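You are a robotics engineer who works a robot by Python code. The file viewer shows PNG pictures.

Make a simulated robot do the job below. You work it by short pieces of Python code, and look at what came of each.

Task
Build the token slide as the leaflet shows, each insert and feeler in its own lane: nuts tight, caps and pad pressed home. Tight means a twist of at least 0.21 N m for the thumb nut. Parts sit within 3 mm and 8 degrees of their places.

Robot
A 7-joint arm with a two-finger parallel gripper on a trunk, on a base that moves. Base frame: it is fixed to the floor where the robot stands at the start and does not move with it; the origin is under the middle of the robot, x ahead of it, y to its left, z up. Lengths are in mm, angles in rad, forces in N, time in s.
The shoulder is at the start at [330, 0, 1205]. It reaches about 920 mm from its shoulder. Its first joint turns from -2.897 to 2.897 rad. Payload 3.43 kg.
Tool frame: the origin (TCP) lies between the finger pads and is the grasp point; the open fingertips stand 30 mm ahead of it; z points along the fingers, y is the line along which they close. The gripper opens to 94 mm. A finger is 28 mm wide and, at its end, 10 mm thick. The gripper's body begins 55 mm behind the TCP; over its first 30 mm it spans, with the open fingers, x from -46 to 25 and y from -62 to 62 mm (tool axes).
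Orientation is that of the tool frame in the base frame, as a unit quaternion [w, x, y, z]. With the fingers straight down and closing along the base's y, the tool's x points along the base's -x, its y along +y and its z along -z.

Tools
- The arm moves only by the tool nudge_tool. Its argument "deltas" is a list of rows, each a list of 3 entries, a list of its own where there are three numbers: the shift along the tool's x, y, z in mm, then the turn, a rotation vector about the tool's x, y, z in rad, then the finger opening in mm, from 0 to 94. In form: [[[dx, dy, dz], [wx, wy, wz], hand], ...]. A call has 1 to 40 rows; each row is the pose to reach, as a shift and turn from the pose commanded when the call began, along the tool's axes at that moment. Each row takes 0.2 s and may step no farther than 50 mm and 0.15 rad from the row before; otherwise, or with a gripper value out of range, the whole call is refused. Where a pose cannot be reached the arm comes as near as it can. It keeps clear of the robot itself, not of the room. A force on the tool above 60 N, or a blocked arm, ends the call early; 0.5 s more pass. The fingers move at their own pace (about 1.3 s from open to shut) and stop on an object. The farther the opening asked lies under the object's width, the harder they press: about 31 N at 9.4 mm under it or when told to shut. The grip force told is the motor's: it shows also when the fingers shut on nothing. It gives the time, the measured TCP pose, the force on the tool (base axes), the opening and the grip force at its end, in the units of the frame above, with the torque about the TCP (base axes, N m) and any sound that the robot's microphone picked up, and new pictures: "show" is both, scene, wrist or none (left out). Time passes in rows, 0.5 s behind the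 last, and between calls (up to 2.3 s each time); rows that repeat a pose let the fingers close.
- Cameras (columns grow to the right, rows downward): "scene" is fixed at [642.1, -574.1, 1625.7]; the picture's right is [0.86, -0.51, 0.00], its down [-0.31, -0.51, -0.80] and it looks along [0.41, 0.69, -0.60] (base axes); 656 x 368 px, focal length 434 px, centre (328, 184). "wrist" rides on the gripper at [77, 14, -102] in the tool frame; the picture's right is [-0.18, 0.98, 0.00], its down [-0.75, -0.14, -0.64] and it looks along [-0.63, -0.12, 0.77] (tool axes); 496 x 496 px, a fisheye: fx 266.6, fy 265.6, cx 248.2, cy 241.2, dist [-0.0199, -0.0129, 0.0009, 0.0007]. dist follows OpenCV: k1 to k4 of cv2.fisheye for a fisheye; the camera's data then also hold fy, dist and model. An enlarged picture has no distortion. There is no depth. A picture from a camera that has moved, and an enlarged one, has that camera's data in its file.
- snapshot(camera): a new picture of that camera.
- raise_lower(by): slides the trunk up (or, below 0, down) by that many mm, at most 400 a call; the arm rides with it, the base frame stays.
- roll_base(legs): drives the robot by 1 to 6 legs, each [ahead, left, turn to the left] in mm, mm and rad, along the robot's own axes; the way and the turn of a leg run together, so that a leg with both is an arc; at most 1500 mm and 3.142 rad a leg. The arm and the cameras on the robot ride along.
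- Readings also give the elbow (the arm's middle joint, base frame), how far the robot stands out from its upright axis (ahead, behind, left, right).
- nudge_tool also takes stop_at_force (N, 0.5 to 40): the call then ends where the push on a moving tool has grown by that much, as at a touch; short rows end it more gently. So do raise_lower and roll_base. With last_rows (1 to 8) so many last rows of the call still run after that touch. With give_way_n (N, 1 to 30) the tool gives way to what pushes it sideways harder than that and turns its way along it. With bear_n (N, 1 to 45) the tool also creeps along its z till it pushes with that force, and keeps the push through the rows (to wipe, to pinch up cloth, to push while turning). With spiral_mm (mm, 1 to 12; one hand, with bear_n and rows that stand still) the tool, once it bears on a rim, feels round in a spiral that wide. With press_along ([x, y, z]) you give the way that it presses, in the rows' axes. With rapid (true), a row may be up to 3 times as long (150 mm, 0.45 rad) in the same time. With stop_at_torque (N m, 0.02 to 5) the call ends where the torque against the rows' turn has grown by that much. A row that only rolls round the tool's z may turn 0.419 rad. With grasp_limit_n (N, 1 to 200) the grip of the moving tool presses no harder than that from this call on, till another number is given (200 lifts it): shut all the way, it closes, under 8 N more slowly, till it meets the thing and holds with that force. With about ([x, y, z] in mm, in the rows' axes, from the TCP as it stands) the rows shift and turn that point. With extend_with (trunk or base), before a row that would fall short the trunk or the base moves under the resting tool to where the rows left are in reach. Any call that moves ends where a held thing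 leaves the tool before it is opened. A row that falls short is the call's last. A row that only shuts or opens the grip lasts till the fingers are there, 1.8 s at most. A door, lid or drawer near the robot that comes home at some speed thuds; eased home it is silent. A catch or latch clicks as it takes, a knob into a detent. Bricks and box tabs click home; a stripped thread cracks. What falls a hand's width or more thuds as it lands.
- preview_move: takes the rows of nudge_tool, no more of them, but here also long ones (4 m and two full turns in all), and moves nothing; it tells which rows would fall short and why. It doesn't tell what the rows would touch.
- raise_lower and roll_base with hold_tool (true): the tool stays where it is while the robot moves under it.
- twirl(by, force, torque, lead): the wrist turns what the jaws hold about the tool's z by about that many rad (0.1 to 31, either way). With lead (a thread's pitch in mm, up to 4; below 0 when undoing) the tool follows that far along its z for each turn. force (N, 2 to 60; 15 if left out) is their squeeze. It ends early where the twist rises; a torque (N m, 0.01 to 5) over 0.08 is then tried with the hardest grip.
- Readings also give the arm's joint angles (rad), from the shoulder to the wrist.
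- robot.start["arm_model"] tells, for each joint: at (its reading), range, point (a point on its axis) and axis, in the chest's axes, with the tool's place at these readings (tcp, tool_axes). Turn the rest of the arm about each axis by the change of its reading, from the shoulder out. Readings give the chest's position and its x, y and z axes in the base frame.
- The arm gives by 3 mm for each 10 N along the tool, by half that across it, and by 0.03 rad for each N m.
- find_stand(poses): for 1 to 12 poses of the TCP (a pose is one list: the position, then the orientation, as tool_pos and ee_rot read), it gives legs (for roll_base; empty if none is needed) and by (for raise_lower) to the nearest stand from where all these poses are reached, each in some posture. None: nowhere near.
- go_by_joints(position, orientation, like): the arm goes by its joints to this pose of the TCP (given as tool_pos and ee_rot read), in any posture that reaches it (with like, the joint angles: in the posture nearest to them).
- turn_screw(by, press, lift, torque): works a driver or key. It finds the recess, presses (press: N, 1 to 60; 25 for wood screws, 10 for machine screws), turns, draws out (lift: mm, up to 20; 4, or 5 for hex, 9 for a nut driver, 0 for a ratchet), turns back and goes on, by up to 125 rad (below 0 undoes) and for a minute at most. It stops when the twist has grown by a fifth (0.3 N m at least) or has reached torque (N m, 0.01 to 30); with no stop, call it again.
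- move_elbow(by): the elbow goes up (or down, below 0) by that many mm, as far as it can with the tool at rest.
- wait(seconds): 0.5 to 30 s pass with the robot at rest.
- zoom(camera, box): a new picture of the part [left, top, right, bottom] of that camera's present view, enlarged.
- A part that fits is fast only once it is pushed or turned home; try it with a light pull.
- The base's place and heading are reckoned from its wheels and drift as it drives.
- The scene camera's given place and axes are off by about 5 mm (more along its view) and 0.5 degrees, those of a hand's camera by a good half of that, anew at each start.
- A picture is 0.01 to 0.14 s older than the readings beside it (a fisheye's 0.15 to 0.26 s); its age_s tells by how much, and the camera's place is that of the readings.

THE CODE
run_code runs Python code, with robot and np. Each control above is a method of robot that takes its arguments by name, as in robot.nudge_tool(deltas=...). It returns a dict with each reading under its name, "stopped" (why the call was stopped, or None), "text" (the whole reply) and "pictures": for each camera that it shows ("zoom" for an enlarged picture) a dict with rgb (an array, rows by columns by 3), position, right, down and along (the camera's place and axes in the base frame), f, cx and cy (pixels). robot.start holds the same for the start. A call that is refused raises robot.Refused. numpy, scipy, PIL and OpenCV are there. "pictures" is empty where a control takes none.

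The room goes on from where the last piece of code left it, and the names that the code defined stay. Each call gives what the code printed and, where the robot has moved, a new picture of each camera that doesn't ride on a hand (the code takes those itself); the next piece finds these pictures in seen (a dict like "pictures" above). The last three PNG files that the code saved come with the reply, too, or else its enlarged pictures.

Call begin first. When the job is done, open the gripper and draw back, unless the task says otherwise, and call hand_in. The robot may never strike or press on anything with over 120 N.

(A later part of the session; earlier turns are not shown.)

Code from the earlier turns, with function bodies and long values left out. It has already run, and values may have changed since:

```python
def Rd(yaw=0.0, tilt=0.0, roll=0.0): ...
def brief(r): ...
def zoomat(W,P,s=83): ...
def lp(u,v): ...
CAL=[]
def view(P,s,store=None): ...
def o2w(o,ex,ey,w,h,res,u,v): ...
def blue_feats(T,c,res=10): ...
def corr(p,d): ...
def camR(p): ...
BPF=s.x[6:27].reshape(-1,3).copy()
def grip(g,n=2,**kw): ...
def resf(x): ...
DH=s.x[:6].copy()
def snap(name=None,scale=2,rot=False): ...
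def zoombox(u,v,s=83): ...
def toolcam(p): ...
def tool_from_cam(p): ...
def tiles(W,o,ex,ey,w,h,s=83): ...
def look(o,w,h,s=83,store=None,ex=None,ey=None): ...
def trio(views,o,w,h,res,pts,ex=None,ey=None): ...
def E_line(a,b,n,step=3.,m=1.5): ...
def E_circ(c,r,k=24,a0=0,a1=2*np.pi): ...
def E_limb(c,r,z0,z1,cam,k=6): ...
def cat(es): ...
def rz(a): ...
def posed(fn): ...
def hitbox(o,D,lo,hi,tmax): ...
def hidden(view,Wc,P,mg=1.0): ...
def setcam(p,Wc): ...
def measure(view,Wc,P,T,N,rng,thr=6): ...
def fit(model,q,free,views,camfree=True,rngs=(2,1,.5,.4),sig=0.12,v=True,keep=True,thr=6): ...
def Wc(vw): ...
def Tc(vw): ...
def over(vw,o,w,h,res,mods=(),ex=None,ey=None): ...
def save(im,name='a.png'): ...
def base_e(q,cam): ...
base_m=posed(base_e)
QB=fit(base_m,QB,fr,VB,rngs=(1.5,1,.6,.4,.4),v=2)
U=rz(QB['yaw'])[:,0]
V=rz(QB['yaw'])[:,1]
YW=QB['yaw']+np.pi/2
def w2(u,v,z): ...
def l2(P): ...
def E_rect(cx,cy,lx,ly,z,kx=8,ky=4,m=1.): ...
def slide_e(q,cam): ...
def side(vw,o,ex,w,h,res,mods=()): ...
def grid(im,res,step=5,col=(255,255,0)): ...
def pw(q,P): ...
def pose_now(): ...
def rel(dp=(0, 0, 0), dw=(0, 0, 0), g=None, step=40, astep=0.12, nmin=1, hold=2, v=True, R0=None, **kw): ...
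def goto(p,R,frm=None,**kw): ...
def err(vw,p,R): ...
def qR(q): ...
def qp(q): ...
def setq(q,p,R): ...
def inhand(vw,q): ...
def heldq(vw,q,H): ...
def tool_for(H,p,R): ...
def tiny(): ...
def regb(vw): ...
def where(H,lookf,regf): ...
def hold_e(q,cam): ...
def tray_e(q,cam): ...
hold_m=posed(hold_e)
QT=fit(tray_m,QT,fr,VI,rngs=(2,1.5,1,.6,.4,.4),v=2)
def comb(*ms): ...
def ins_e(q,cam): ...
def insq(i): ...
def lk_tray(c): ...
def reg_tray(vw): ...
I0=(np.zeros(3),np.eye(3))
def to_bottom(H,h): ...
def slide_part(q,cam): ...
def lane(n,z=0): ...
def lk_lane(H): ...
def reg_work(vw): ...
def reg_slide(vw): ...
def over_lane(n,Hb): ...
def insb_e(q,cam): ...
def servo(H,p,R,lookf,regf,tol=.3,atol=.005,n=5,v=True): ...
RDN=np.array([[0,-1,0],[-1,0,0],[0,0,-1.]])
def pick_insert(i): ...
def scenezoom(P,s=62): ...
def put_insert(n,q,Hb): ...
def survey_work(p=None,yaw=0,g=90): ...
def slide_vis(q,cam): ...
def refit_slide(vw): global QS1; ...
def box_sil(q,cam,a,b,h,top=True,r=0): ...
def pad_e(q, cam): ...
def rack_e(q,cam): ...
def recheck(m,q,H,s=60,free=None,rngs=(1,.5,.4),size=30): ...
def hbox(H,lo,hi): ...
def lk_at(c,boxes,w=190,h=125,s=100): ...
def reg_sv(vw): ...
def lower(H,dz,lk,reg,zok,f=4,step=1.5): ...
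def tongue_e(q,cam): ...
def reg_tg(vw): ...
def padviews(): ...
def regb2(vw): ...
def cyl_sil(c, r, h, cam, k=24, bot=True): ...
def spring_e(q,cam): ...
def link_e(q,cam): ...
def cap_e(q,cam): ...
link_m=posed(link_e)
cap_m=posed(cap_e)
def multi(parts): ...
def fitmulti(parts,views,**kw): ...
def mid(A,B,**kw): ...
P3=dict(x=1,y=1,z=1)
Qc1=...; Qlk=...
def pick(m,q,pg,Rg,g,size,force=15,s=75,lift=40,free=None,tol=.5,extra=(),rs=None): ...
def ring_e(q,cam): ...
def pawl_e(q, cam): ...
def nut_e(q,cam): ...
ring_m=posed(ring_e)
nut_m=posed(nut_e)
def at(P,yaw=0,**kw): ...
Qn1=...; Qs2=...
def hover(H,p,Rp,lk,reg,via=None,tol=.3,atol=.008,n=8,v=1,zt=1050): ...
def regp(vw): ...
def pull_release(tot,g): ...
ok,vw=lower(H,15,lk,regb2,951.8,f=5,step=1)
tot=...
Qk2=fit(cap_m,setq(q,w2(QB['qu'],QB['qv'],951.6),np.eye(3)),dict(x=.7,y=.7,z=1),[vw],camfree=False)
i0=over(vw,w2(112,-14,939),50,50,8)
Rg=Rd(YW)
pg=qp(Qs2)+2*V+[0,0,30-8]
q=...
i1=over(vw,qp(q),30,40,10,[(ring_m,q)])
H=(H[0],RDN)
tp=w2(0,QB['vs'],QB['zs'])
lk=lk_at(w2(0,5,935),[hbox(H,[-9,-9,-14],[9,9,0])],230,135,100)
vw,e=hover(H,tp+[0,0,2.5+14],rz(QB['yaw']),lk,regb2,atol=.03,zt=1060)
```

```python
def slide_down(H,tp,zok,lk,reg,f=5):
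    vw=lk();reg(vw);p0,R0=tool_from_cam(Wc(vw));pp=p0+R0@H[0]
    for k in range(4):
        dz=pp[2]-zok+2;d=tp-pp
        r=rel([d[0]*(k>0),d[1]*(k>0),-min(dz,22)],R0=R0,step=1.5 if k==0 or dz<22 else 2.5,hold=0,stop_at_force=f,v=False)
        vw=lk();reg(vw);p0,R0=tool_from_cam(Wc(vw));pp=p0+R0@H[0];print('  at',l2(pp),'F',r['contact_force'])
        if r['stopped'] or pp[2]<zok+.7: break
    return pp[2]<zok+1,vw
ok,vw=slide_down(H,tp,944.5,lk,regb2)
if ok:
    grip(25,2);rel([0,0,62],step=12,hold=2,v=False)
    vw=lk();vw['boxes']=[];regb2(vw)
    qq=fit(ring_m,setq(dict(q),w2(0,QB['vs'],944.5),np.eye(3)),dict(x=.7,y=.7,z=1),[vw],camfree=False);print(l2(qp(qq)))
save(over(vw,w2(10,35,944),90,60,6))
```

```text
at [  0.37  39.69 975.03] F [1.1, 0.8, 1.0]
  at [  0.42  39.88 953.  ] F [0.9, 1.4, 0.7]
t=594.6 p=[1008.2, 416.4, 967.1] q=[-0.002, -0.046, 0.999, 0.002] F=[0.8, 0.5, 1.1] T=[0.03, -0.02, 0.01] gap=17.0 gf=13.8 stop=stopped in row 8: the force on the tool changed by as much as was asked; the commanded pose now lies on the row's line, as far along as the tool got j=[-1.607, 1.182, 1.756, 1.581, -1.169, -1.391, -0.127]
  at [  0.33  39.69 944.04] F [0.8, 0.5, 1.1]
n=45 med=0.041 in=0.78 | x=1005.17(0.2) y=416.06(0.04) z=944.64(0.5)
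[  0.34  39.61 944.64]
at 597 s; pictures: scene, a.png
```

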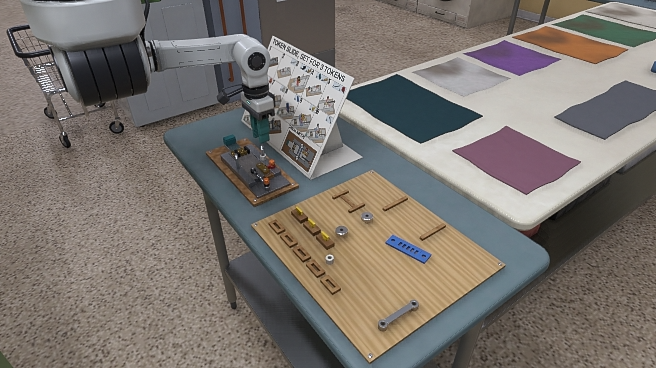

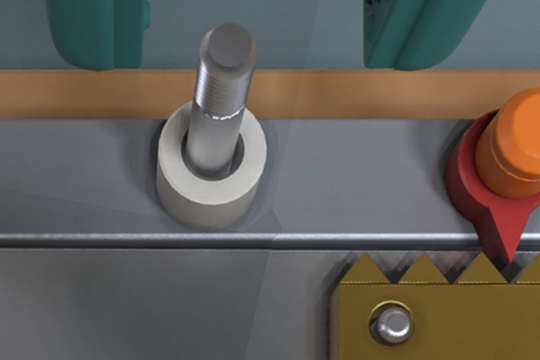

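```python
rel([0,0,25],hold=0,v=False)
Qs1=dict(Qs2);Qs1.update(zip('xyz',pw(QT,[QT['su'],QT['sv'],QT['sz']])))
Rg=Rd(YW);pg=qp(Qs1)+[0,0,30-8]
goto([pg[0],pg[1],1040],Rg,g=26,hold=0,v=False)
goto(pg+[0,0,50],Rg,g=26,hold=0,v=False)
q,H,vw=pick(ring_m,Qs1,pg,Rg,26,170,force=15,s=90,extra=[(hold_m,QT)],rs=26,free=dict(x=.8,y=.8,z=.1,rx=.01,ry=.01))
i1=over(vw,qp(q),30,40,10,[(ring_m,q)])
H=(H[0],RDN)
tp=w2(0,-QB['vs'],QB['zs'])
lk=lk_at(w2(0,-5,935),[hbox(H,[-9,-9,-14],[9,9,0])],230,145,100)
vw,e=hover(H,tp+[0,0,2.5+14],rz(QB['yaw']),lk,regb2,atol=.03,zt=1060)
i2=over(vw,tp,50,50,8,[(base_m,QB),(ring_m,heldq(vw,q,H))])
assert e<.6
ok,vw=slide_down(H,tp,944.5,lk,regb2)
if ok:
    grip(25,2);rel([0,0,62],step=12,hold=2,v=False)
    vw=lk();vw['boxes']=[];regb2(vw)
    qq=fit(ring_m,setq(dict(q),w2(0,-QB['vs'],944.5),np.eye(3)),dict(x=.7,y=.7,z=1),[vw],camfree=False);print(l2(qp(qq)))
save(np.hstack([i1,i2,over(vw,w2(10,-35,944),70,50,8)]))
```

```text
to go u,v,z [ -1.32  -1.99 -13.65] mrad [-0.07  1.56 -0.49]
  off[3] u,v,z [ 0.38 -0.15  0.19] mrad [-0.83 -2.09  0.26]
to go u,v,z [ 0.74 -1.48 -0.94] mrad [-0.46 -2.05  0.52]
t=608.9 p=[978.5, -2.5, 944.2] q=[-0.001, -0.047, 0.999, 0.001] F=[-0.2, 0.1, 1.3] T=[-0.03, -0.01, 0.02] gap=16.8 gf=14.6 stop=None j=[-0.841, 0.967, 1.848, 1.96, -0.901, -1.574, -1.288]
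F [-0.12, -0.17, 0.46] gap 16.8
n=31 med=0.115 in=0.68 | x=979.16(0.07) y=-4.60(0.06) z=961.3281(0.1) rx=-0.0002(0.008) ry=-0.0112(0.006)
in hand [ 0.89  0.05 22.97] moved [-0.61  0.83  0.03]
  off[7] u,v,z [0.21 0.19 0.15] mrad [-5.39  1.74  2.1 ]
t=623.9 p=[927.1, 410.4, 1001.3] q=[0.003, -0.047, 0.999, 0.001] F=[-0.2, 1.0, 0.3] T=[0.03, 0.01, 0.0] gap=16.8 gf=14.3 stop=stopped in row 15: the force on the tool changed by as much as was asked; the commanded pose now lies on the row's line, as far along as the tool got j=[-1.822, 1.299, 1.855, 1.85, -1.223, -1.363, -0.183]
  at [  0.45 -40.02 977.39] F [-0.2, 1.0, 0.3]
at 624 s; pictures: scene, a.png
```

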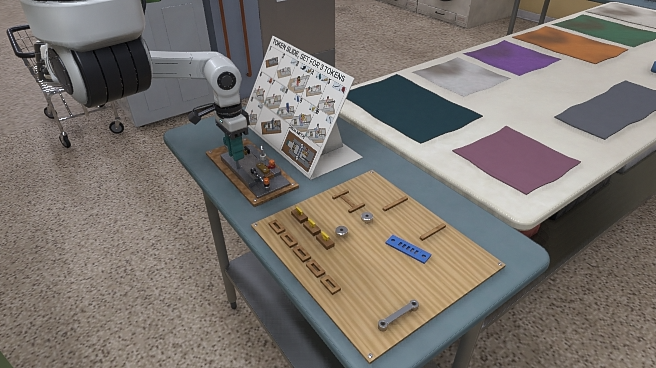

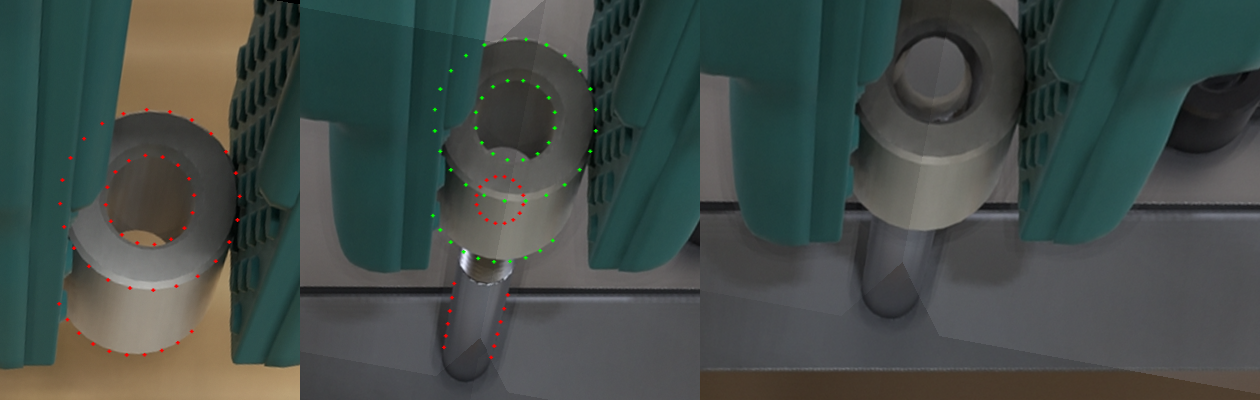

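```python
r=rel(-0.7*U+[0,0,1.5],hold=2,v=False)
vw=where(H,lk,regb2)
ok,vw=slide_down(H,tp,944.5,lk,regb2,f=6)
if ok:
    grip(25,2);rel([0,0,62],step=12,hold=2,v=False)
    vw=lk();vw['boxes']=[];regb2(vw)
    qq=fit(ring_m,setq(dict(q),w2(0,-QB['vs'],944.5),np.eye(3)),dict(x=.7,y=.7,z=1),[vw],camfree=False);print(l2(qp(qq)))
save(over(vw,w2(10,-35,944),70,50,8))
```

```text
part at [  0.24 -39.6  978.6 ]
  at [ -0.23 -39.82 959.35] F [-0.5, -0.4, 0.5]
t=630.8 p=[927.5, 410.3, 968.4] q=[0.003, -0.047, 0.999, 0.0] F=[0.1, 0.9, -0.5] T=[-0.01, -0.01, 0.0] gap=16.8 gf=14.6 stop=stopped in row 12: the force on the tool changed by as much as was asked; the commanded pose now lies on the row's line, as far along as the tool got j=[-1.819, 1.248, 1.894, 1.796, -1.173, -1.325, -0.159]
  at [ -0.31 -39.96 944.46] F [0.1, 0.9, -0.5]
n=44 med=0.067 in=0.82 | x=925.66(0.2) y=409.35(0.04) z=944.36(0.5)
[ -0.55 -40.18 944.36]
at 634 s; pictures: scene, a.png
```

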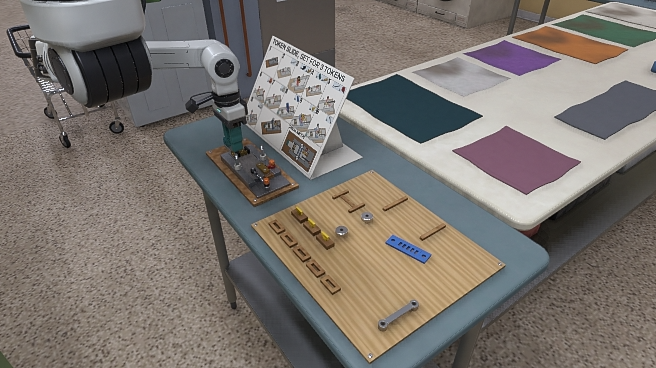

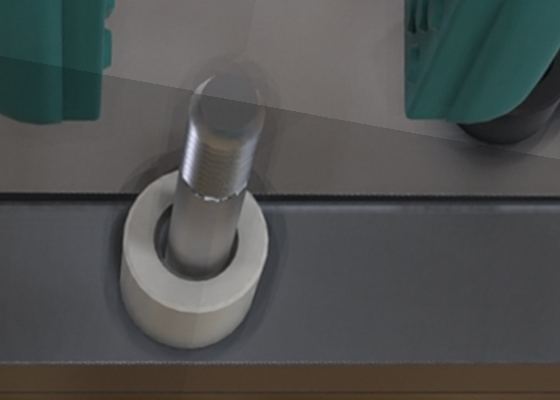

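```python
def blue_e(q,cam):
    e=[E_circ([s*q['d']/2,0,0],q['ri'],20) for s in(-1,1)]
    for i in range(5):
        if i not in q.get('skip',[]): e+=E_rect((i-2)*q['p'],0,q['sw'],q['sl'],0,2,5,1.5)
    for s in(-1,1):
        e.append(E_line([-50,s*q['b'],-q['h']*(s*cam[1]>q['b'])],[50,s*q['b'],-q['h']*(s*cam[1]>q['b'])],[0,s,0],24))
        z=-q['h']*(s*cam[0]>q['a']);e.append(E_line([s*q['a'],-15,z],[s*q['a'],15,z],[s,0,0],8))
    return e
blue_m=posed(blue_e)
VC=[dict(W=corr(c['W'],DH),T=[corr(t,DH) for t in c['T']],st=c['st']) for c in CAL]
Qb=mid(BPF[0],BPF[6],ri=4.8,p=10.53,sw=6.2,sl=13.1,a=51,b=16,h=5);Qb['z']=912.3
Qb=fit(blue_m,Qb,dict(P3,yaw=.02,d=.5,ri=.4,p=.1,sw=.4,sl=.4,a=1,b=1,h=1.5),VC,rngs=(1.5,1,.6,.4))
rel([0,0,25],hold=0,v=False)
Rg=Rd(Qb['yaw']);pg=pw(Qb,[0,0,30-Qb['h']+1.0])
goto([1080,100,1050],Rd(-.5),g=42,hold=0,v=False)
goto(pg+[0,0,60],Rg,hold=0,v=False)
q,H,vw=pick(blue_m,Qb,pg,Rg,42,110,force=30,s=85,rs=(105,35),free=dict(x=.8,y=.8,z=.3,yaw=.02,rx=.02,ry=.02))
print(H[1]*1000)
save(over(vw,qp(q),120,50,9,[(blue_m,q)],ex=qR(q)[:,0],ey=-qR(q)[:,1]))
```

```text
n=1833 med=0.037 in=0.89 | x=1148.95(0.2) y=-64.62(0.2) z=912.65(0.4) yaw=-1.2085(0.0004) d=80.30(0.1) ri=4.73(0.01) p=10.5427(0.02) sw=5.89(0.02) sl=13.29(0.03) a=51.05(0.09) b=15.93(0.03) h=0.23(0.2)
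to go u,v,z [  0.87   0.41 -12.14] mrad [ 3.12  3.41 -1.94]
  off[1] u,v,z [-0.41 -0.08 -0.68] mrad [-2.01 -3.39 -1.85]
to go u,v,z [-0.39 -1.24  0.35] mrad [-3.37 -3.81 -2.15]
t=644.1 p=[1151.0, -63.8, 944.3] q=[0.002, 0.57, 0.822, 0.002] F=[-0.26, 0.09, 0.94] T=[0.0, 0.02, -0.01] gap=0.2 gf=24.0 stop=None j=[-0.393, 1.166, 1.702, 1.299, -1.189, -1.337, 0.248]
F [-0.26, 0.29, 0.22] gap 0.2
n=10 med=0.070 in=0.80 | x=1149.14(0.3) y=-64.95(0.3) z=954.89(0.3) yaw=-1.1907(0.008) rx=0.0024(0.02) ry=-0.0085(0.02)
in hand [ 0.05 -0.89 30.46] moved [-0.57  0.33  0.04]
[[-999.72   22.73    6.62]
 [  22.75  999.74    3.27]
 [  -6.55    3.42 -999.97]]
at 646 s; pictures: scene, a.png
```

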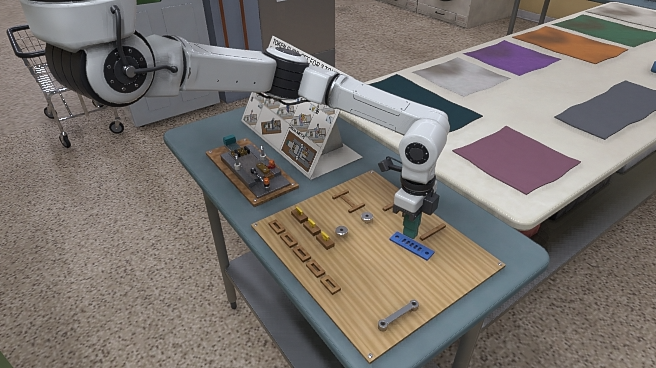

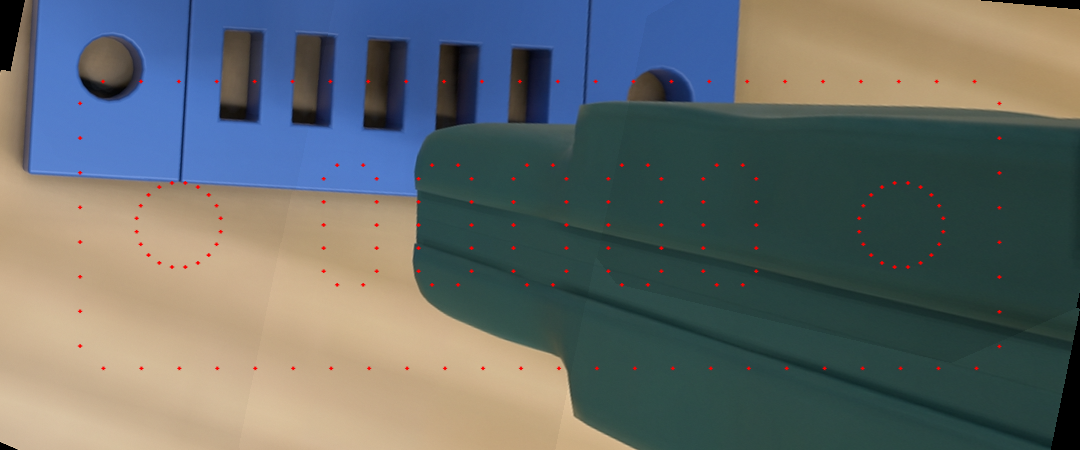

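```python
grip(60,2)
VBl=[]
for yaw,z in [(Qb['yaw']+1.3,1000),(Qb['yaw']+.6,1000),(Qb['yaw'],995)]:
    goto([1155,-60,z],Rd(yaw),g=90,hold=3,v=False);look([1160,-60,912],130,90,80,VBl)
c=qp(Qb)
save(np.hstack([over(v_,c,130,100,4,[(blue_m,Qb)],ex=qR(Qb)[:,0],ey=-qR(Qb)[:,1]) for v_ in VBl]))
```

```text
at 654 s; pictures: scene, a.png
```

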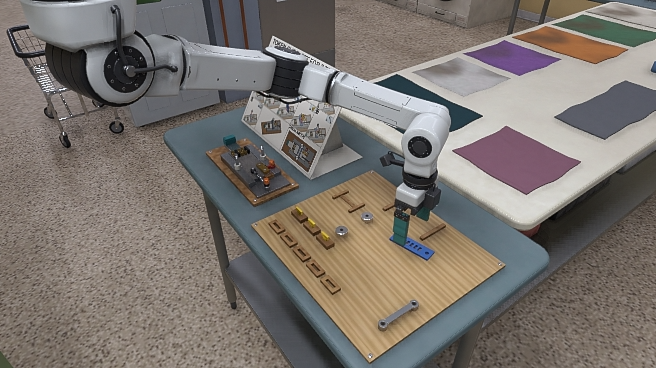

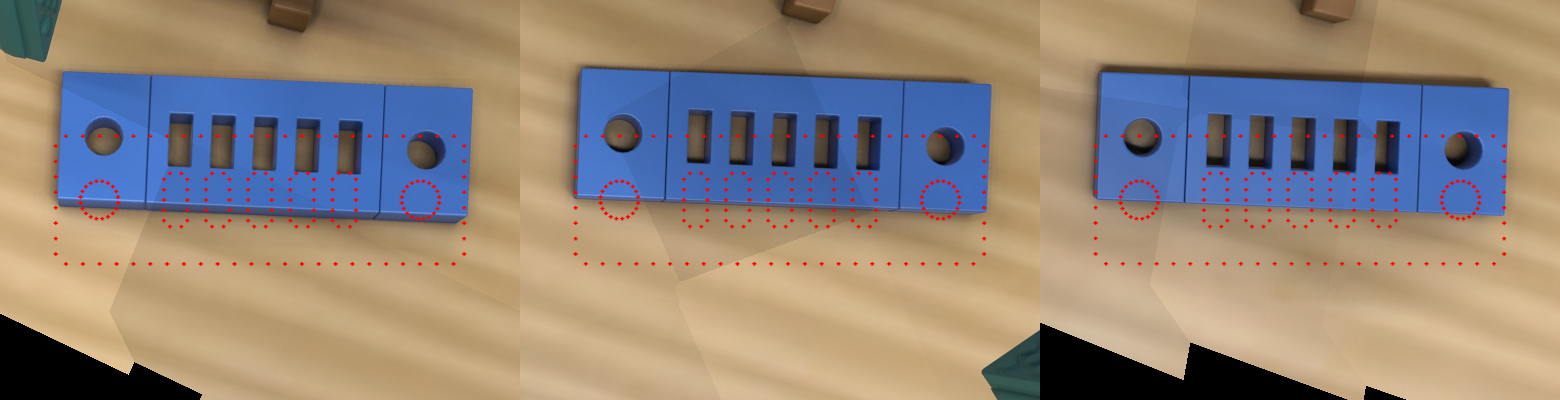

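```python
Qb2=dict(Qb);Qb2.update(zip('xyz',pw(Qb,[.8,14.4,0])));Qb2['yaw']-=.042;Qb2['h']=6
Qb2=fit(blue_m,Qb2,dict(x=1,y=1,z=.5,yaw=.02),VBl,rngs=(1.5,1,.5))
Qb2=fit(blue_m,Qb2,dict(x=1,y=1,z=.5,yaw=.02,h=1),VBl,rngs=(.5,.4,.3))
save(grid(side(VBl[0],pw(Qb2,[30,-16,-3]),qR(Qb2)[:,0],50,16,16,[(blue_m,Qb2)]),16,1))
```

```text
n=522 med=0.035 in=0.99 | x=1162.67(0.3) y=-60.45(0.3) z=913.07(0.3) yaw=-1.2495(0.0007)
n=522 med=0.034 in=1.00 | x=1162.63(0.3) y=-60.46(0.3) z=913.24(0.3) yaw=-1.2493(0.0007) h=5.93(0.09)
at 654 s; pictures: a.png
```

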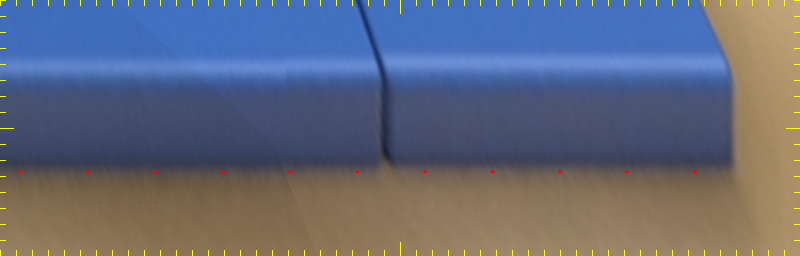

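```python
def pick(m,q,pg,Rg,g,size,wid,force=15,s=75,lift=40,free=None,tol=.5,extra=(),rs=None):
    lookf=lambda: look(qp(q)-[0,0,3],size,size,s)
    regf=lambda vw: fit(comb((m,q),*extra),{},{},[vw],v=0,rngs=(2,1,.5))
    goto(pg+[0,0,18],Rg,g=g,step=25,v=False)
    vw=lookf();regf(vw);f=err(vw,pg,Rg)
    goto(pg+[0,0,9],Rg,frm=f,step=4,v=False)
    vw,p0,R0=servo(I0,pg+[0,0,9],Rg,lookf,regf,tol=.8,atol=.008,n=2)
    r=rel([0,0,-5],R0=R0,step=1.7,v=False,stop_at_force=6)
    vw=lookf();regf(vw);f=err(vw,pg,Rg)
    r=goto(pg,Rg,frm=f,step=1,v=False,stop_at_force=6)
    vw=lookf();regf(vw);err(vw,pg,Rg);H0=inhand(vw,q)
    r=grip(max(0,wid-12),3,grasp_limit_n=force);print(brief(r))
    assert wid-3.5<r['finger_gap']<wid+1
    r=rel([0,0,10],step=3.5,hold=2,v=False)
    r=rel([0,0,lift-10],hold=2,v=False);print('F',r['mean force'],'gap',r['finger_gap'])
    return recheck(m,q,H0,min(s,70),dict(x=.7,y=.7,z=.3,yaw=.02,rx=.005,ry=.005) if free is None else free,rngs=(1.5,.8,.4),size=size if rs is None else rs)
Rg=Rd(Qb2['yaw']);pg=pw(Qb2,[-16,0,30-5.0])
q,H,vw=pick(blue_m,Qb2,pg,Rg,38.5,110,32,force=30,s=85,rs=(105,35),free=dict(x=.8,y=.8,z=.3,yaw=.02,rx=.02,ry=.02))
print(H[1]*1000)
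save(over(vw,qp(q),120,50,9,[(blue_m,q)],ex=qR(q)[:,0],ey=-qR(q)[:,1]))
```

```text
to go u,v,z [ -0.84   0.68 -17.54] mrad [-2.32 -0.2  -1.11]
  off[0] u,v,z [ 0.38 -0.62 -0.69] mrad [-1.37 -1.28 -2.49]
to go u,v,z [ 1.08  0.08 -5.09] mrad [-2.24 -0.29 -1.97]
to go u,v,z [ 0.01 -0.3  -0.44] mrad [-2.22  0.13 -2.19]
t=660.6 p=[1158.6, -46.1, 938.0] q=[0.001, 0.585, 0.811, 0.0] F=[0.07, -0.12, -0.07] T=[0.01, 0.02, -0.04] gap=30.6 gf=31.0 stop=None j=[-0.422, 1.164, 1.709, 1.276, -1.199, -1.325, 0.33]
F [-0.29, -0.01, 0.45] gap 30.6
n=113 med=0.029 in=0.96 | x=1161.90(0.03) y=-59.48(0.08) z=952.71(0.1) yaw=-1.2492(0.0008) rx=-0.0080(0.006) ry=0.0014(0.002)
in hand [-15.31  -0.09  25.29] moved [ 0.62  0.29 -0.16]
[[-1000.      -1.41    -0.13]
 [   -1.41   999.98     6.93]
 [    0.12     6.93  -999.98]]
at 662 s; pictures: scene, a.png
```

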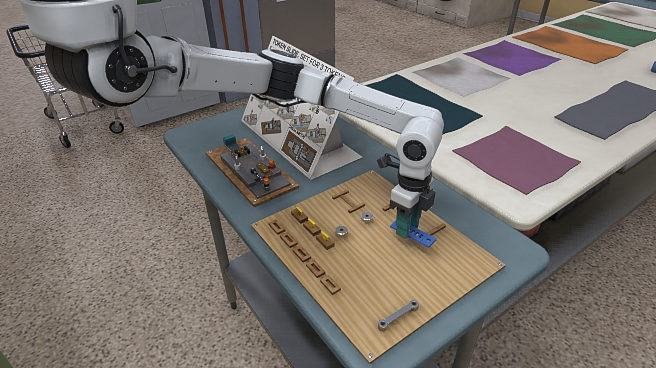

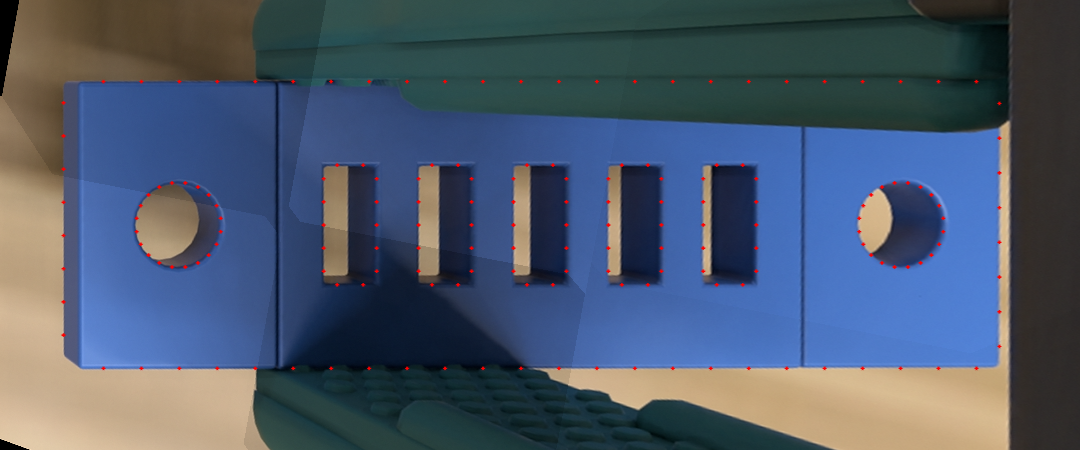

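```python
H=(H[0],np.diag([-1.,1,-1])@rz(0.0014));print(H[1]*1000)
tp=w2(0,0,QB['zs'])
def base_ns(q,cam):
    # base without the lower stud shanks and pins, which are covered by now
    e=base_e(q,cam);out=[]
    for P,T,N in e:
        c=P.mean(0)
        if abs(c[0])<6 and abs(abs(c[1])-40)<6 and c[2]<970: continue
        if np.hypot(c[0]-q['pu'],c[1]-q['pv'])<5 or np.hypot(c[0]-q['qu'],c[1]-q['qv'])<5: continue
        out.append((P,T,N))
    return out
base2_m=posed(base_ns)
def regb3(vw): fit(comb((base2_m,QB),(cap_m,Qk2)),{},{},[vw],v=0,rngs=(2.5,1.5,1,.5))
lk=lk_at(w2(10,-5,935),[hbox(H,[-51,-16,-6],[51,16,0])],250,145,100)
vw,e=hover(H,tp+[0,0,2.5+6],rz(YW),lk,regb3,atol=.004,zt=1060,via=(1060,200),v=2)
save(over(vw,tp,140,130,5,[(base2_m,QB),(blue_m,heldq(vw,q,H))]))
```

```text
[[-1000.      1.4     0. ]
 [    1.4  1000.      0. ]
 [    0.      0.  -1000. ]]
  off[0] u,v,z [-0.82  0.3  -9.09] mrad [-1.06  6.84 -0.99]
  off[1] u,v,z [-0.35 -0.6   0.16] mrad [ 0.06  6.98 -2.01]
  off[2] u,v,z [ 0.8  -0.44  0.88] mrad [-1.06  7.1  -1.85]
  off[3] u,v,z [-0.37  0.23 -1.03] mrad [-5.12 -0.1   7.22]
  off[4] u,v,z [-0.17 -0.43  0.46] mrad [-2.23 -0.48 -1.71]
  off[5] u,v,z [0.02 0.56 0.32] mrad [-3.65 -0.09 -1.05]
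  off[6] u,v,z [-0.01  0.52  0.3 ] mrad [-3.39 -0.74 -1.68]
  off[7] u,v,z [-0.19 -0.92  0.25] mrad [-2.69 -0.89 -1.47]
  off[8] u,v,z [ 0.05 -0.08  1.23] mrad [-3.15 -0.42 -1.3 ]
at 675 s; pictures: scene, a.png
```

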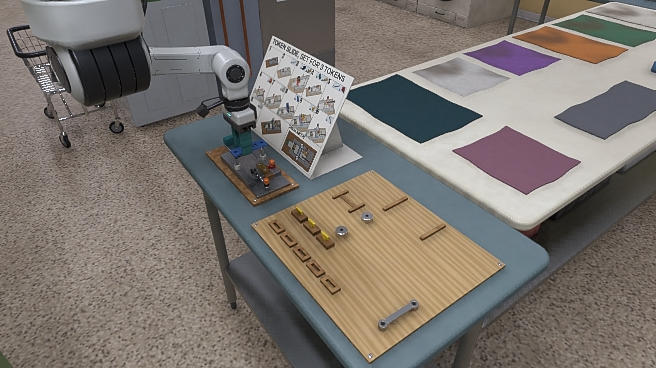

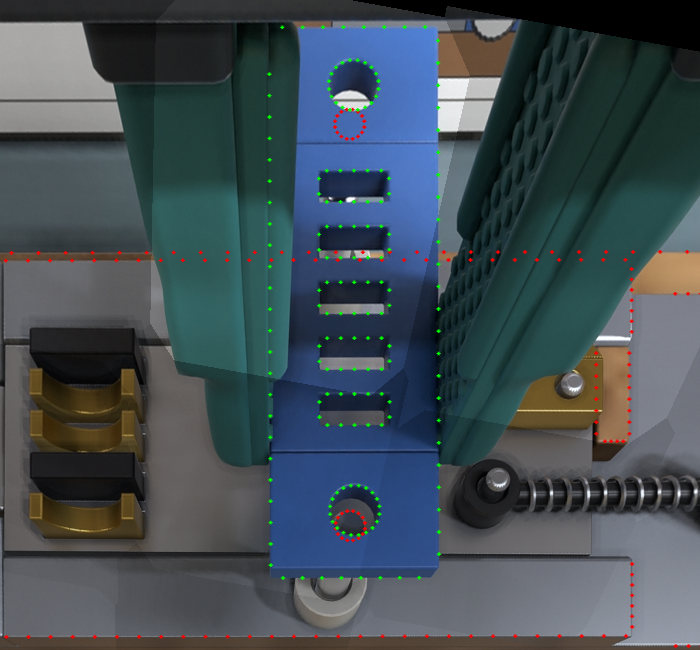

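```python
ok,vw=slide_down(H,tp,950.5,lk,regb3,f=4)
qq=fit(blue_m,heldq(vw,q,H),dict(x=.8,y=.8,z=.5,yaw=.02,rx=.02,ry=.02),[vw|dict(boxes=[])],camfree=False);print(l2(qp(qq)),ok)
tiny()
```

```text
t=678.2 p=[950.5, 411.3, 996.5] q=[0.002, -0.048, 0.999, 0.001] F=[0.6, 0.6, 0.1] T=[-0.03, -0.03, 0.02] gap=30.6 gf=31.5 stop=stopped in row 13: the force on the tool changed by as much as was asked; the commanded pose now lies on the row's line, as far along as the tool got j=[-1.768, 1.25, 1.81, 1.784, -1.199, -1.4, -0.169]
  at [  0.4  -0.7 970.3] F [0.6, 0.6, 0.1]
n=107 med=0.042 in=0.85 | x=965.00(0.09) y=412.17(0.03) z=970.35(0.1) yaw=0.0969(0.0009) rx=0.0072(0.006) ry=-0.0002(0.002)
[  0.39  -0.75 970.35] False
at 678 s; pictures: scene, t.png
```

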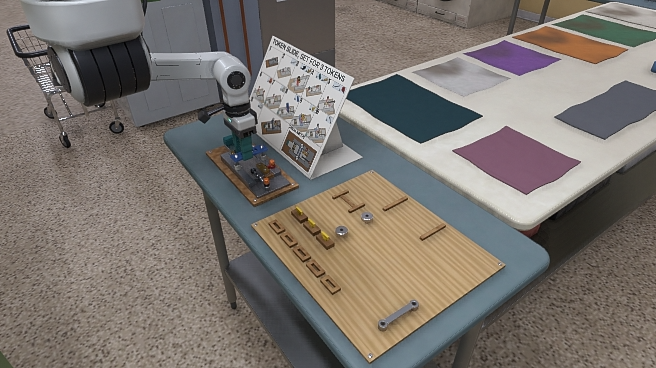

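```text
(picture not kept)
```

```python
def slide_on(H,tp,zok,lk,reg,f=4,tries=4):
    for t in range(tries):
        vw=lk();reg(vw);p0,R0=tool_from_cam(Wc(vw));pp=p0+R0@H[0];d=tp-pp
        rel([d[0]*1.2,d[1]*1.2,1.5],R0=R0,hold=2,v=False)
        ok,vw=slide_down(H,tp,zok,lk,reg,f=f)
        if ok:break
    return ok,vw
ok,vw=slide_on(H,tp,950.5,lk,regb3,tries=2)
if ok:
    grip(40,2);rel([0,0,55],step=12,hold=2,v=False)
    vw=survey_work(w2(0,10,1030))
    Qb1=fit(blue_m,setq(Qb2,w2(0,0,950.5),rz(YW)),dict(x=.8,y=.8,z=1,yaw=.02,rx=.02,ry=.02),[vw],camfree=False);print(l2(qp(Qb1)),Qb1['yaw']-YW)
save(over(vw,w2(0,0,950),200,120,5))
```

```text
t=682.8 p=[952.3, 410.8, 976.4] q=[0.001, -0.048, 0.999, 0.001] F=[0.3, 0.6, -0.6] T=[-0.01, 0.0, 0.02] gap=30.6 gf=30.9 stop=stopped in row 15: the force on the tool changed by as much as was asked; the commanded pose now lies on the row's line, as far along as the tool got j=[-1.765, 1.218, 1.831, 1.751, -1.169, -1.377, -0.154]
  at [ -0.01   0.21 950.41] F [0.3, 0.6, -0.6]
n=236 med=0.045 in=0.86 | 
n=165 med=0.037 in=0.90 | x=965.82(0.06) y=413.03(0.02) z=951.06(0.2) yaw=0.0967(0.0006) rx=0.0162(0.005) ry=0.0109(0.002)
[ -0.39   0.15 951.06] 0.0012274357217751525
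at 687 s; pictures: scene, a.png
```

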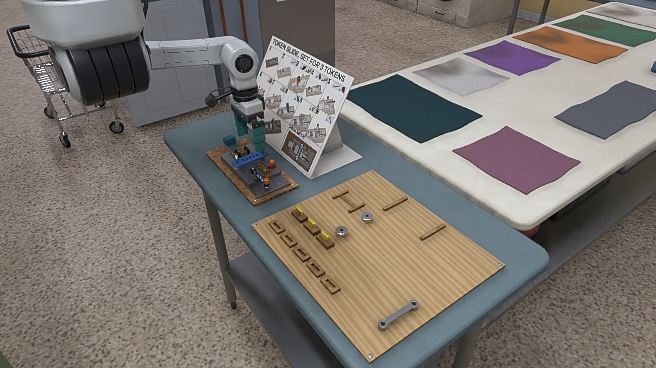

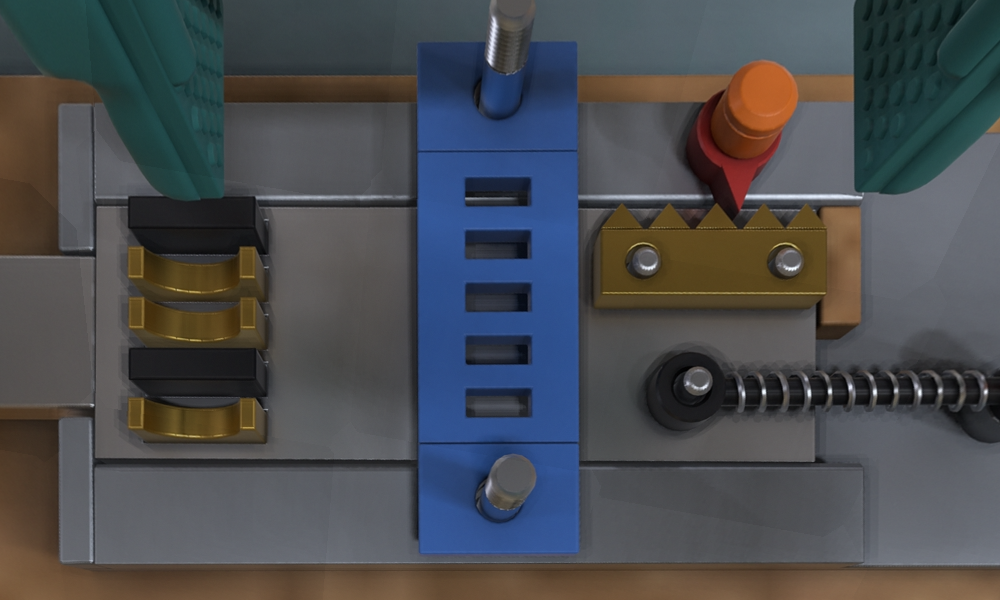

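```python
Qb1=fit(blue_m,setq(Qb1,w2(0,0,950.7),rz(YW)),dict(x=.8,y=.8,z=.3,yaw=.02),[vw],camfree=False);print(l2(qp(Qb1)))
ftop_m=posed(lambda q,cam:E_rect(0,0,QT['fl'],QT['fw'],0,12,3))
def feelq(i): return setq({},pw(QT,[(i-2)*QT['p']+QT[f'fu{i}'],QT['dv']+QT[f'fv{i}'],QT['zf']]),rz(QT['yaw']))
def pick_feeler(i):
    q=feelq(i);c=qp(q);Rg=Rd(QT['yaw']+np.pi/2);pg=c-8*V+[0,0,30-5.5]
    lk=lambda: look(c-V*30,150,110,100)
    goto([pg[0],pg[1],1045],Rg,g=34,hold=0,v=False)
    goto(pg+[0,0,12],Rg,step=25,v=False)
    vw=lk();reg_tray(vw);f=tool_from_cam(Wc(vw))
    goto(pg,Rg,frm=f,step=6,v=False)
    servo(I0,pg,Rg,lk,reg_tray,tol=.5,atol=.008,n=3)
    r=grip(10,3,grasp_limit_n=15);print(brief(r));assert 21<r['finger_gap']<25
    vw=lk();reg_tray(vw);H=inhand(vw,q);print('in hand',H[0])
    r=rel([0,0,18],step=3.5,hold=2,v=False);print(r['mean force'])
    rel([0,0,30],hold=2,v=False)
    return q,(np.array([H[0][0],-.1,H[0][2]]),RDN)
rel([0,0,20],hold=0,v=False)
q,H=pick_feeler(2)
q,H2,vw=recheck(ftop_m,q,H,50,dict(x=.6,y=.3,yaw=.02),size=36)
save(np.hstack([grid(side(vw,pw(q,[0,-2.5,-12]),U,40,40,16,[(ftop_m,q)]),16,2),over(vw,qp(q)-V*5,40,40,16,[(ftop_m,q)])]))
```

```text
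n=161 med=0.050 in=0.89 | x=965.98(0.04) y=413.03(0.02) z=950.57(0.1) yaw=0.0978(0.0005)
[ -0.38   0.31 950.57]
  off[3] u,v,z [0.26 0.38 0.07] mrad [1.52 1.55 3.3 ]
t=695.7 p=[992.3, 51.9, 959.1] q=[0.0, -0.046, 0.999, 0.002] F=[0.09, 0.15, 0.05] T=[-0.01, 0.0, -0.03] gap=23.2 gf=13.7 stop=None j=[-1.004, 0.988, 1.834, 1.995, -0.922, -1.595, -1.143]
in hand [-8.15  0.45 24.44]
[-0.5, 0.51, -0.45]
n=16 med=0.037 in=1.00 | x=1001.35(0.05) y=52.02(0.3) yaw=-1.4738(0.008)
in hand [-8.5  -0.12 24.44] moved [-0.35 -0.02  0.  ]
at 698 s; pictures: scene, a.png
```

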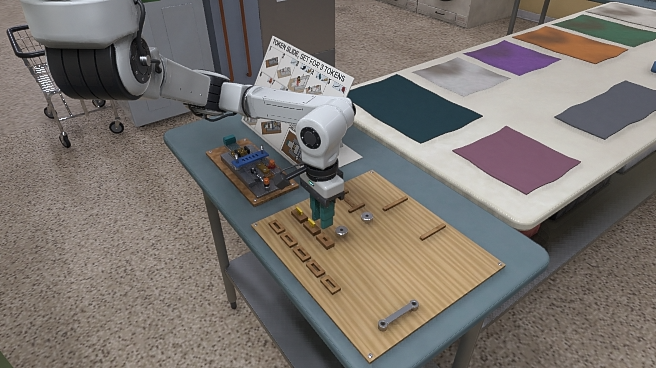

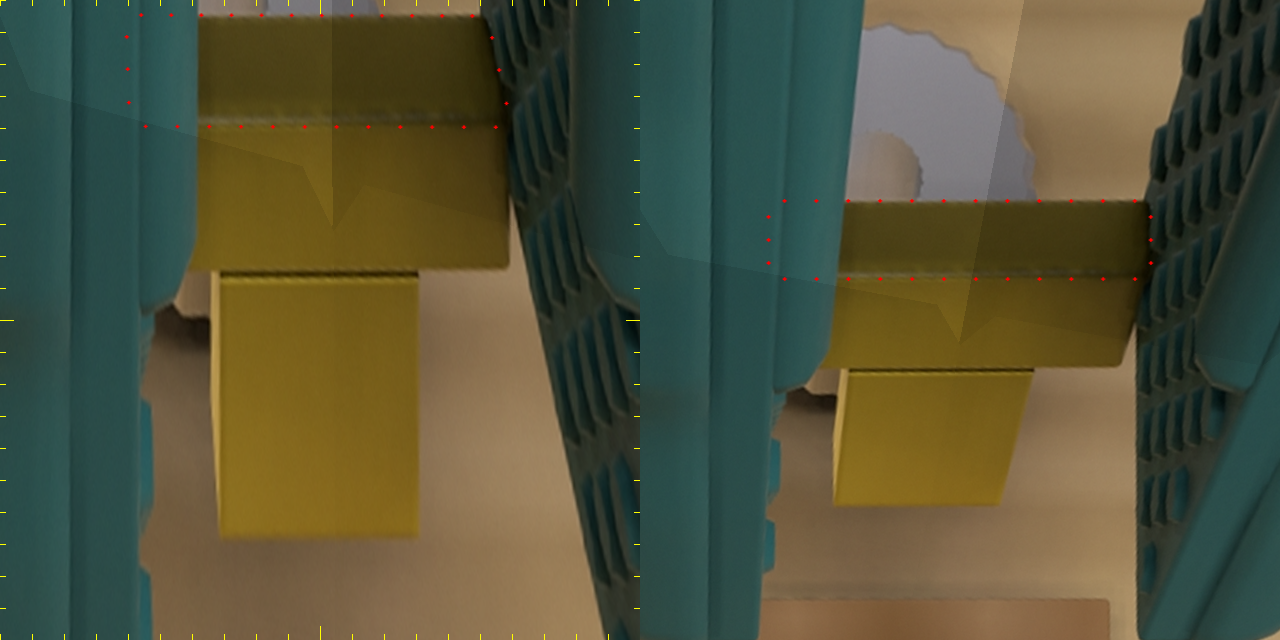

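```python
Qb1['skip']=[]
def reg_blue(vw):
    regb3(vw);fit(comb((blue_m,Qb1)),{},{},[vw],v=0,rngs=(1,.6,.4))
def put_feeler(n,H):
    tp=pw(Qb1,[(3-n)*Qb1['p'],0,0]);Rp=rz(Qb1['yaw']-np.pi/2)
    lk=lk_at(w2(5,-10,940),[hbox(H,[-12,-2.5,-9],[12,2.5,0]),hbox(H,[-6.3,-2.5,-27],[6.3,2.5,0])],220,135,100)
    vw,e=hover(H,tp+[0,0,30],Rp,lk,reg_blue,atol=.01,zt=1060)
    i1=over(vw,tp,50,60,7,[(blue_m,Qb1)])
    if e>.6: print('not lined up');return i1,False
    ok,vw=slide_down(H,tp,959.6,lk,reg_blue,f=4)
    if ok:
        grip(31,2);rel([0,0,45],step=10,hold=2,v=False);Qb1['skip']=Qb1['skip']+[5-n]
        vw=lk();vw['boxes']=[];reg_blue(vw)
        qq=fit(ftop_m,setq({},tp+[0,0,9],Rp),dict(x=.5,y=.5,z=.5,yaw=.03),[vw],camfree=False);print(l2(qp(qq)))
    return np.hstack([i1,over(vw,tp,50,60,7)]),ok
im,ok=put_feeler(2,(H2[0],RDN));save(im)
```

```text
off[2] u,v,z [-0.1   0.17 -0.06] mrad [ 0.39 -3.35 -2.69]
t=707.8 p=[968.2, 414.7, 985.0] q=[0.0, -0.05, 0.999, 0.002] F=[-0.5, 0.5, 0.5] T=[-0.02, -0.03, 0.01] gap=23.2 gf=13.5 stop=stopped in row 15: the force on the tool changed by as much as was asked; the commanded pose now lies on the row's line, as far along as the tool got j=[-1.714, 1.23, 1.806, 1.714, -1.192, -1.384, -0.164]
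  at [ -0.56  11.06 959.84] F [-0.5, 0.5, 0.5]
n=30 med=0.041 in=0.93 | x=976.60(0.2) y=414.03(0.07) z=960.20(0.4) yaw=-1.4625(0.004)
[ -0.35  10.97 960.2 ]
at 710 s; pictures: scene, a.png
```

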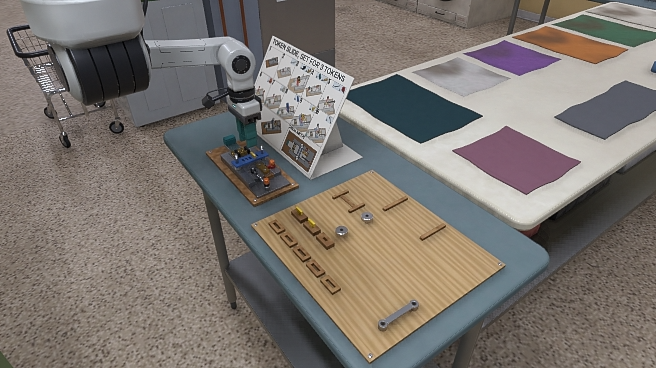

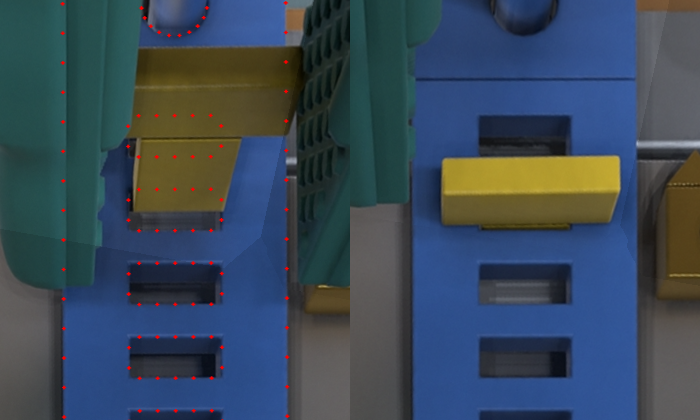

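```python
ims=[]
for i,n in((1,3),(0,5)):
    p0,R0=pose_now();rel([0,0,1055-p0[2]],hold=0,v=False)
    q,H=pick_feeler(i)
    q,H2,vw=recheck(ftop_m,q,H,50,dict(x=.6,y=.3,yaw=.02),size=36)
    ims.append(side(vw,pw(q,[0,-2.5,-12]),U,30,42,10,[(ftop_m,q)]))
    im,ok=put_feeler(n,(H2[0],RDN));ims.append(im)
    if not ok:break
save(np.hstack(ims))
```

```text
off[3] u,v,z [-0.27 -0.2   0.52] mrad [ 1.74 -2.22 -0.88]
t=719.2 p=[986.1, 107.0, 958.7] q=[0.003, -0.048, 0.999, 0.002] F=[0.0, 0.25, 0.02] T=[0.0, -0.01, 0.0] gap=23.2 gf=14.9 stop=None j=[-1.169, 1.035, 1.883, 2.025, -0.939, -1.552, -1.033]
in hand [-7.53 -0.18 24.66]
[-0.11, -0.02, 0.02]
n=16 med=0.027 in=1.00 | x=991.90(0.05) y=108.25(0.3) yaw=-1.4700(0.008)
in hand [-7.72 -0.11 24.66] moved [-0.19 -0.01  0.  ]
  off[1] u,v,z [0.23 0.18 0.54] mrad [ 1.87 -1.03 -0.68]
  at [ -0.15   0.46 959.96] F [-0.3, 0.7, 1.8]
n=30 med=0.024 in=0.93 | x=965.95(0.2) y=412.85(0.07) z=960.08(0.4) yaw=-1.4741(0.004)
[ -0.2    0.27 960.08]
  off[2] u,v,z [-0.24  0.09 -0.46] mrad [-3.34 -2.85 -0.92]
t=740.0 p=[980.8, 161.6, 960.8] q=[-0.001, -0.048, 0.999, 0.0] F=[0.02, 0.05, 0.2] T=[-0.01, 0.03, 0.03] gap=23.3 gf=15.3 stop=None j=[-1.335, 1.052, 1.895, 2.025, -0.958, -1.529, -0.873]
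in hand [-7.78 -0.33 25.03]
[0.01, -0.34, -0.01]
n=18 med=0.017 in=1.00 | x=989.45(0.05) y=161.68(0.3) yaw=-1.4718(0.007)
in hand [-7.97 -0.11 25.03] moved [-0.19 -0.01 -0.  ]
  off[2] u,v,z [-0.05  0.09 -0.54] mrad [-4.18  3.53  3.27]
  at [ -0.64 -20.97 960.01] F [1.0, 0.8, 1.7]
n=30 med=0.010 in=0.97 | x=944.41(0.2) y=411.08(0.06) z=959.58(0.4) yaw=-1.4716(0.004)
[ -0.48 -21.35 959.58]
at 755 s; pictures: scene, a.png
```

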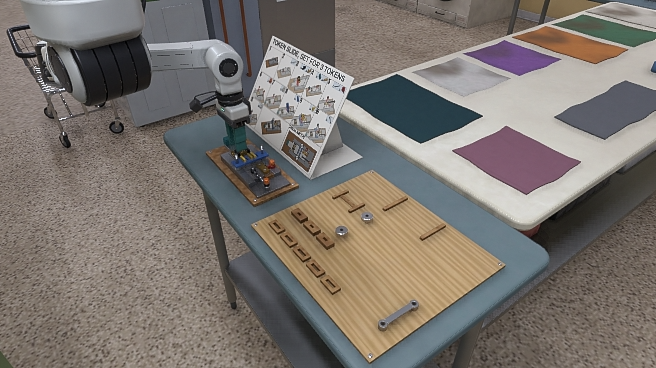

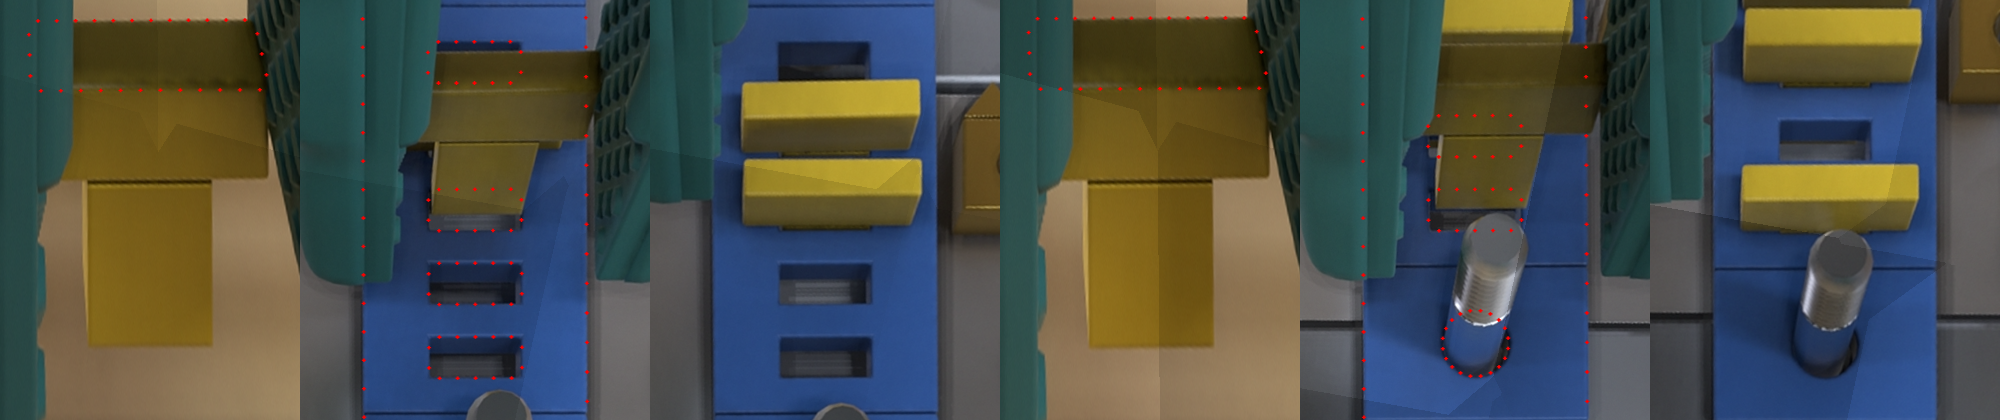

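```python
p0,R0=pose_now();rel([0,0,1055-p0[2]],hold=0,v=False)
Rg=Rd(Qlk['yaw']);pg=pw(Qlk,[0,0,30-4.0])
goto([1020,100,1050],Rg,g=24,hold=0,v=False)
goto(pg+[0,0,65],Rg,hold=0,v=False)
q,H,vw=pick(link_m,Qlk,pg,Rg,24,110,12,force=30,s=85,rs=(100,24),free=dict(x=.8,y=.8,z=.3,yaw=.02,rx=.02,ry=.01))
print(H[1]*1000,H[0]+H[1]@[-q['d']/2,0,0])
save(over(vw,qp(q),120,40,9,[(link_m,q)],ex=qR(q)[:,0],ey=-qR(q)[:,1]))
```

```text
to go u,v,z [  0.36   0.26 -16.82] mrad [-0.36  1.98 -0.29]
  off[1] u,v,z [-0.03 -0.75  0.07] mrad [-1.54  2.1  -1.07]
to go u,v,z [-0.4  -0.38 -2.93] mrad [-0.77  0.31 -0.82]
to go u,v,z [-0.16  0.72 -0.65] mrad [-2.1  -0.35 -1.16]
t=766.4 p=[1019.3, -197.7, 946.8] q=[0.001, -0.037, 0.999, -0.001] F=[0.02, -0.17, -0.25] T=[0.0, -0.04, 0.01] gap=11.1 gf=31.0 stop=None j=[-0.164, 0.932, 1.51, 1.511, -0.915, -1.578, -1.386]
F [-0.43, -0.09, 0.0] gap 11.1
n=56 med=0.032 in=0.80 | x=1017.35(0.07) y=-197.46(0.1) z=960.40(0.2) yaw=0.0667(0.003) rx=-0.0004(0.007) ry=0.0130(0.004)
in hand [-0.25 -0.57 26.42] moved [ 0.41 -0.73 -0.23]
[[-999.88   -8.4   -13.  ]
 [  -8.39  999.96   -0.84]
 [  13.     -0.73 -999.92]] [39.98 -0.23 25.89]
at 768 s; pictures: scene, a.png
```

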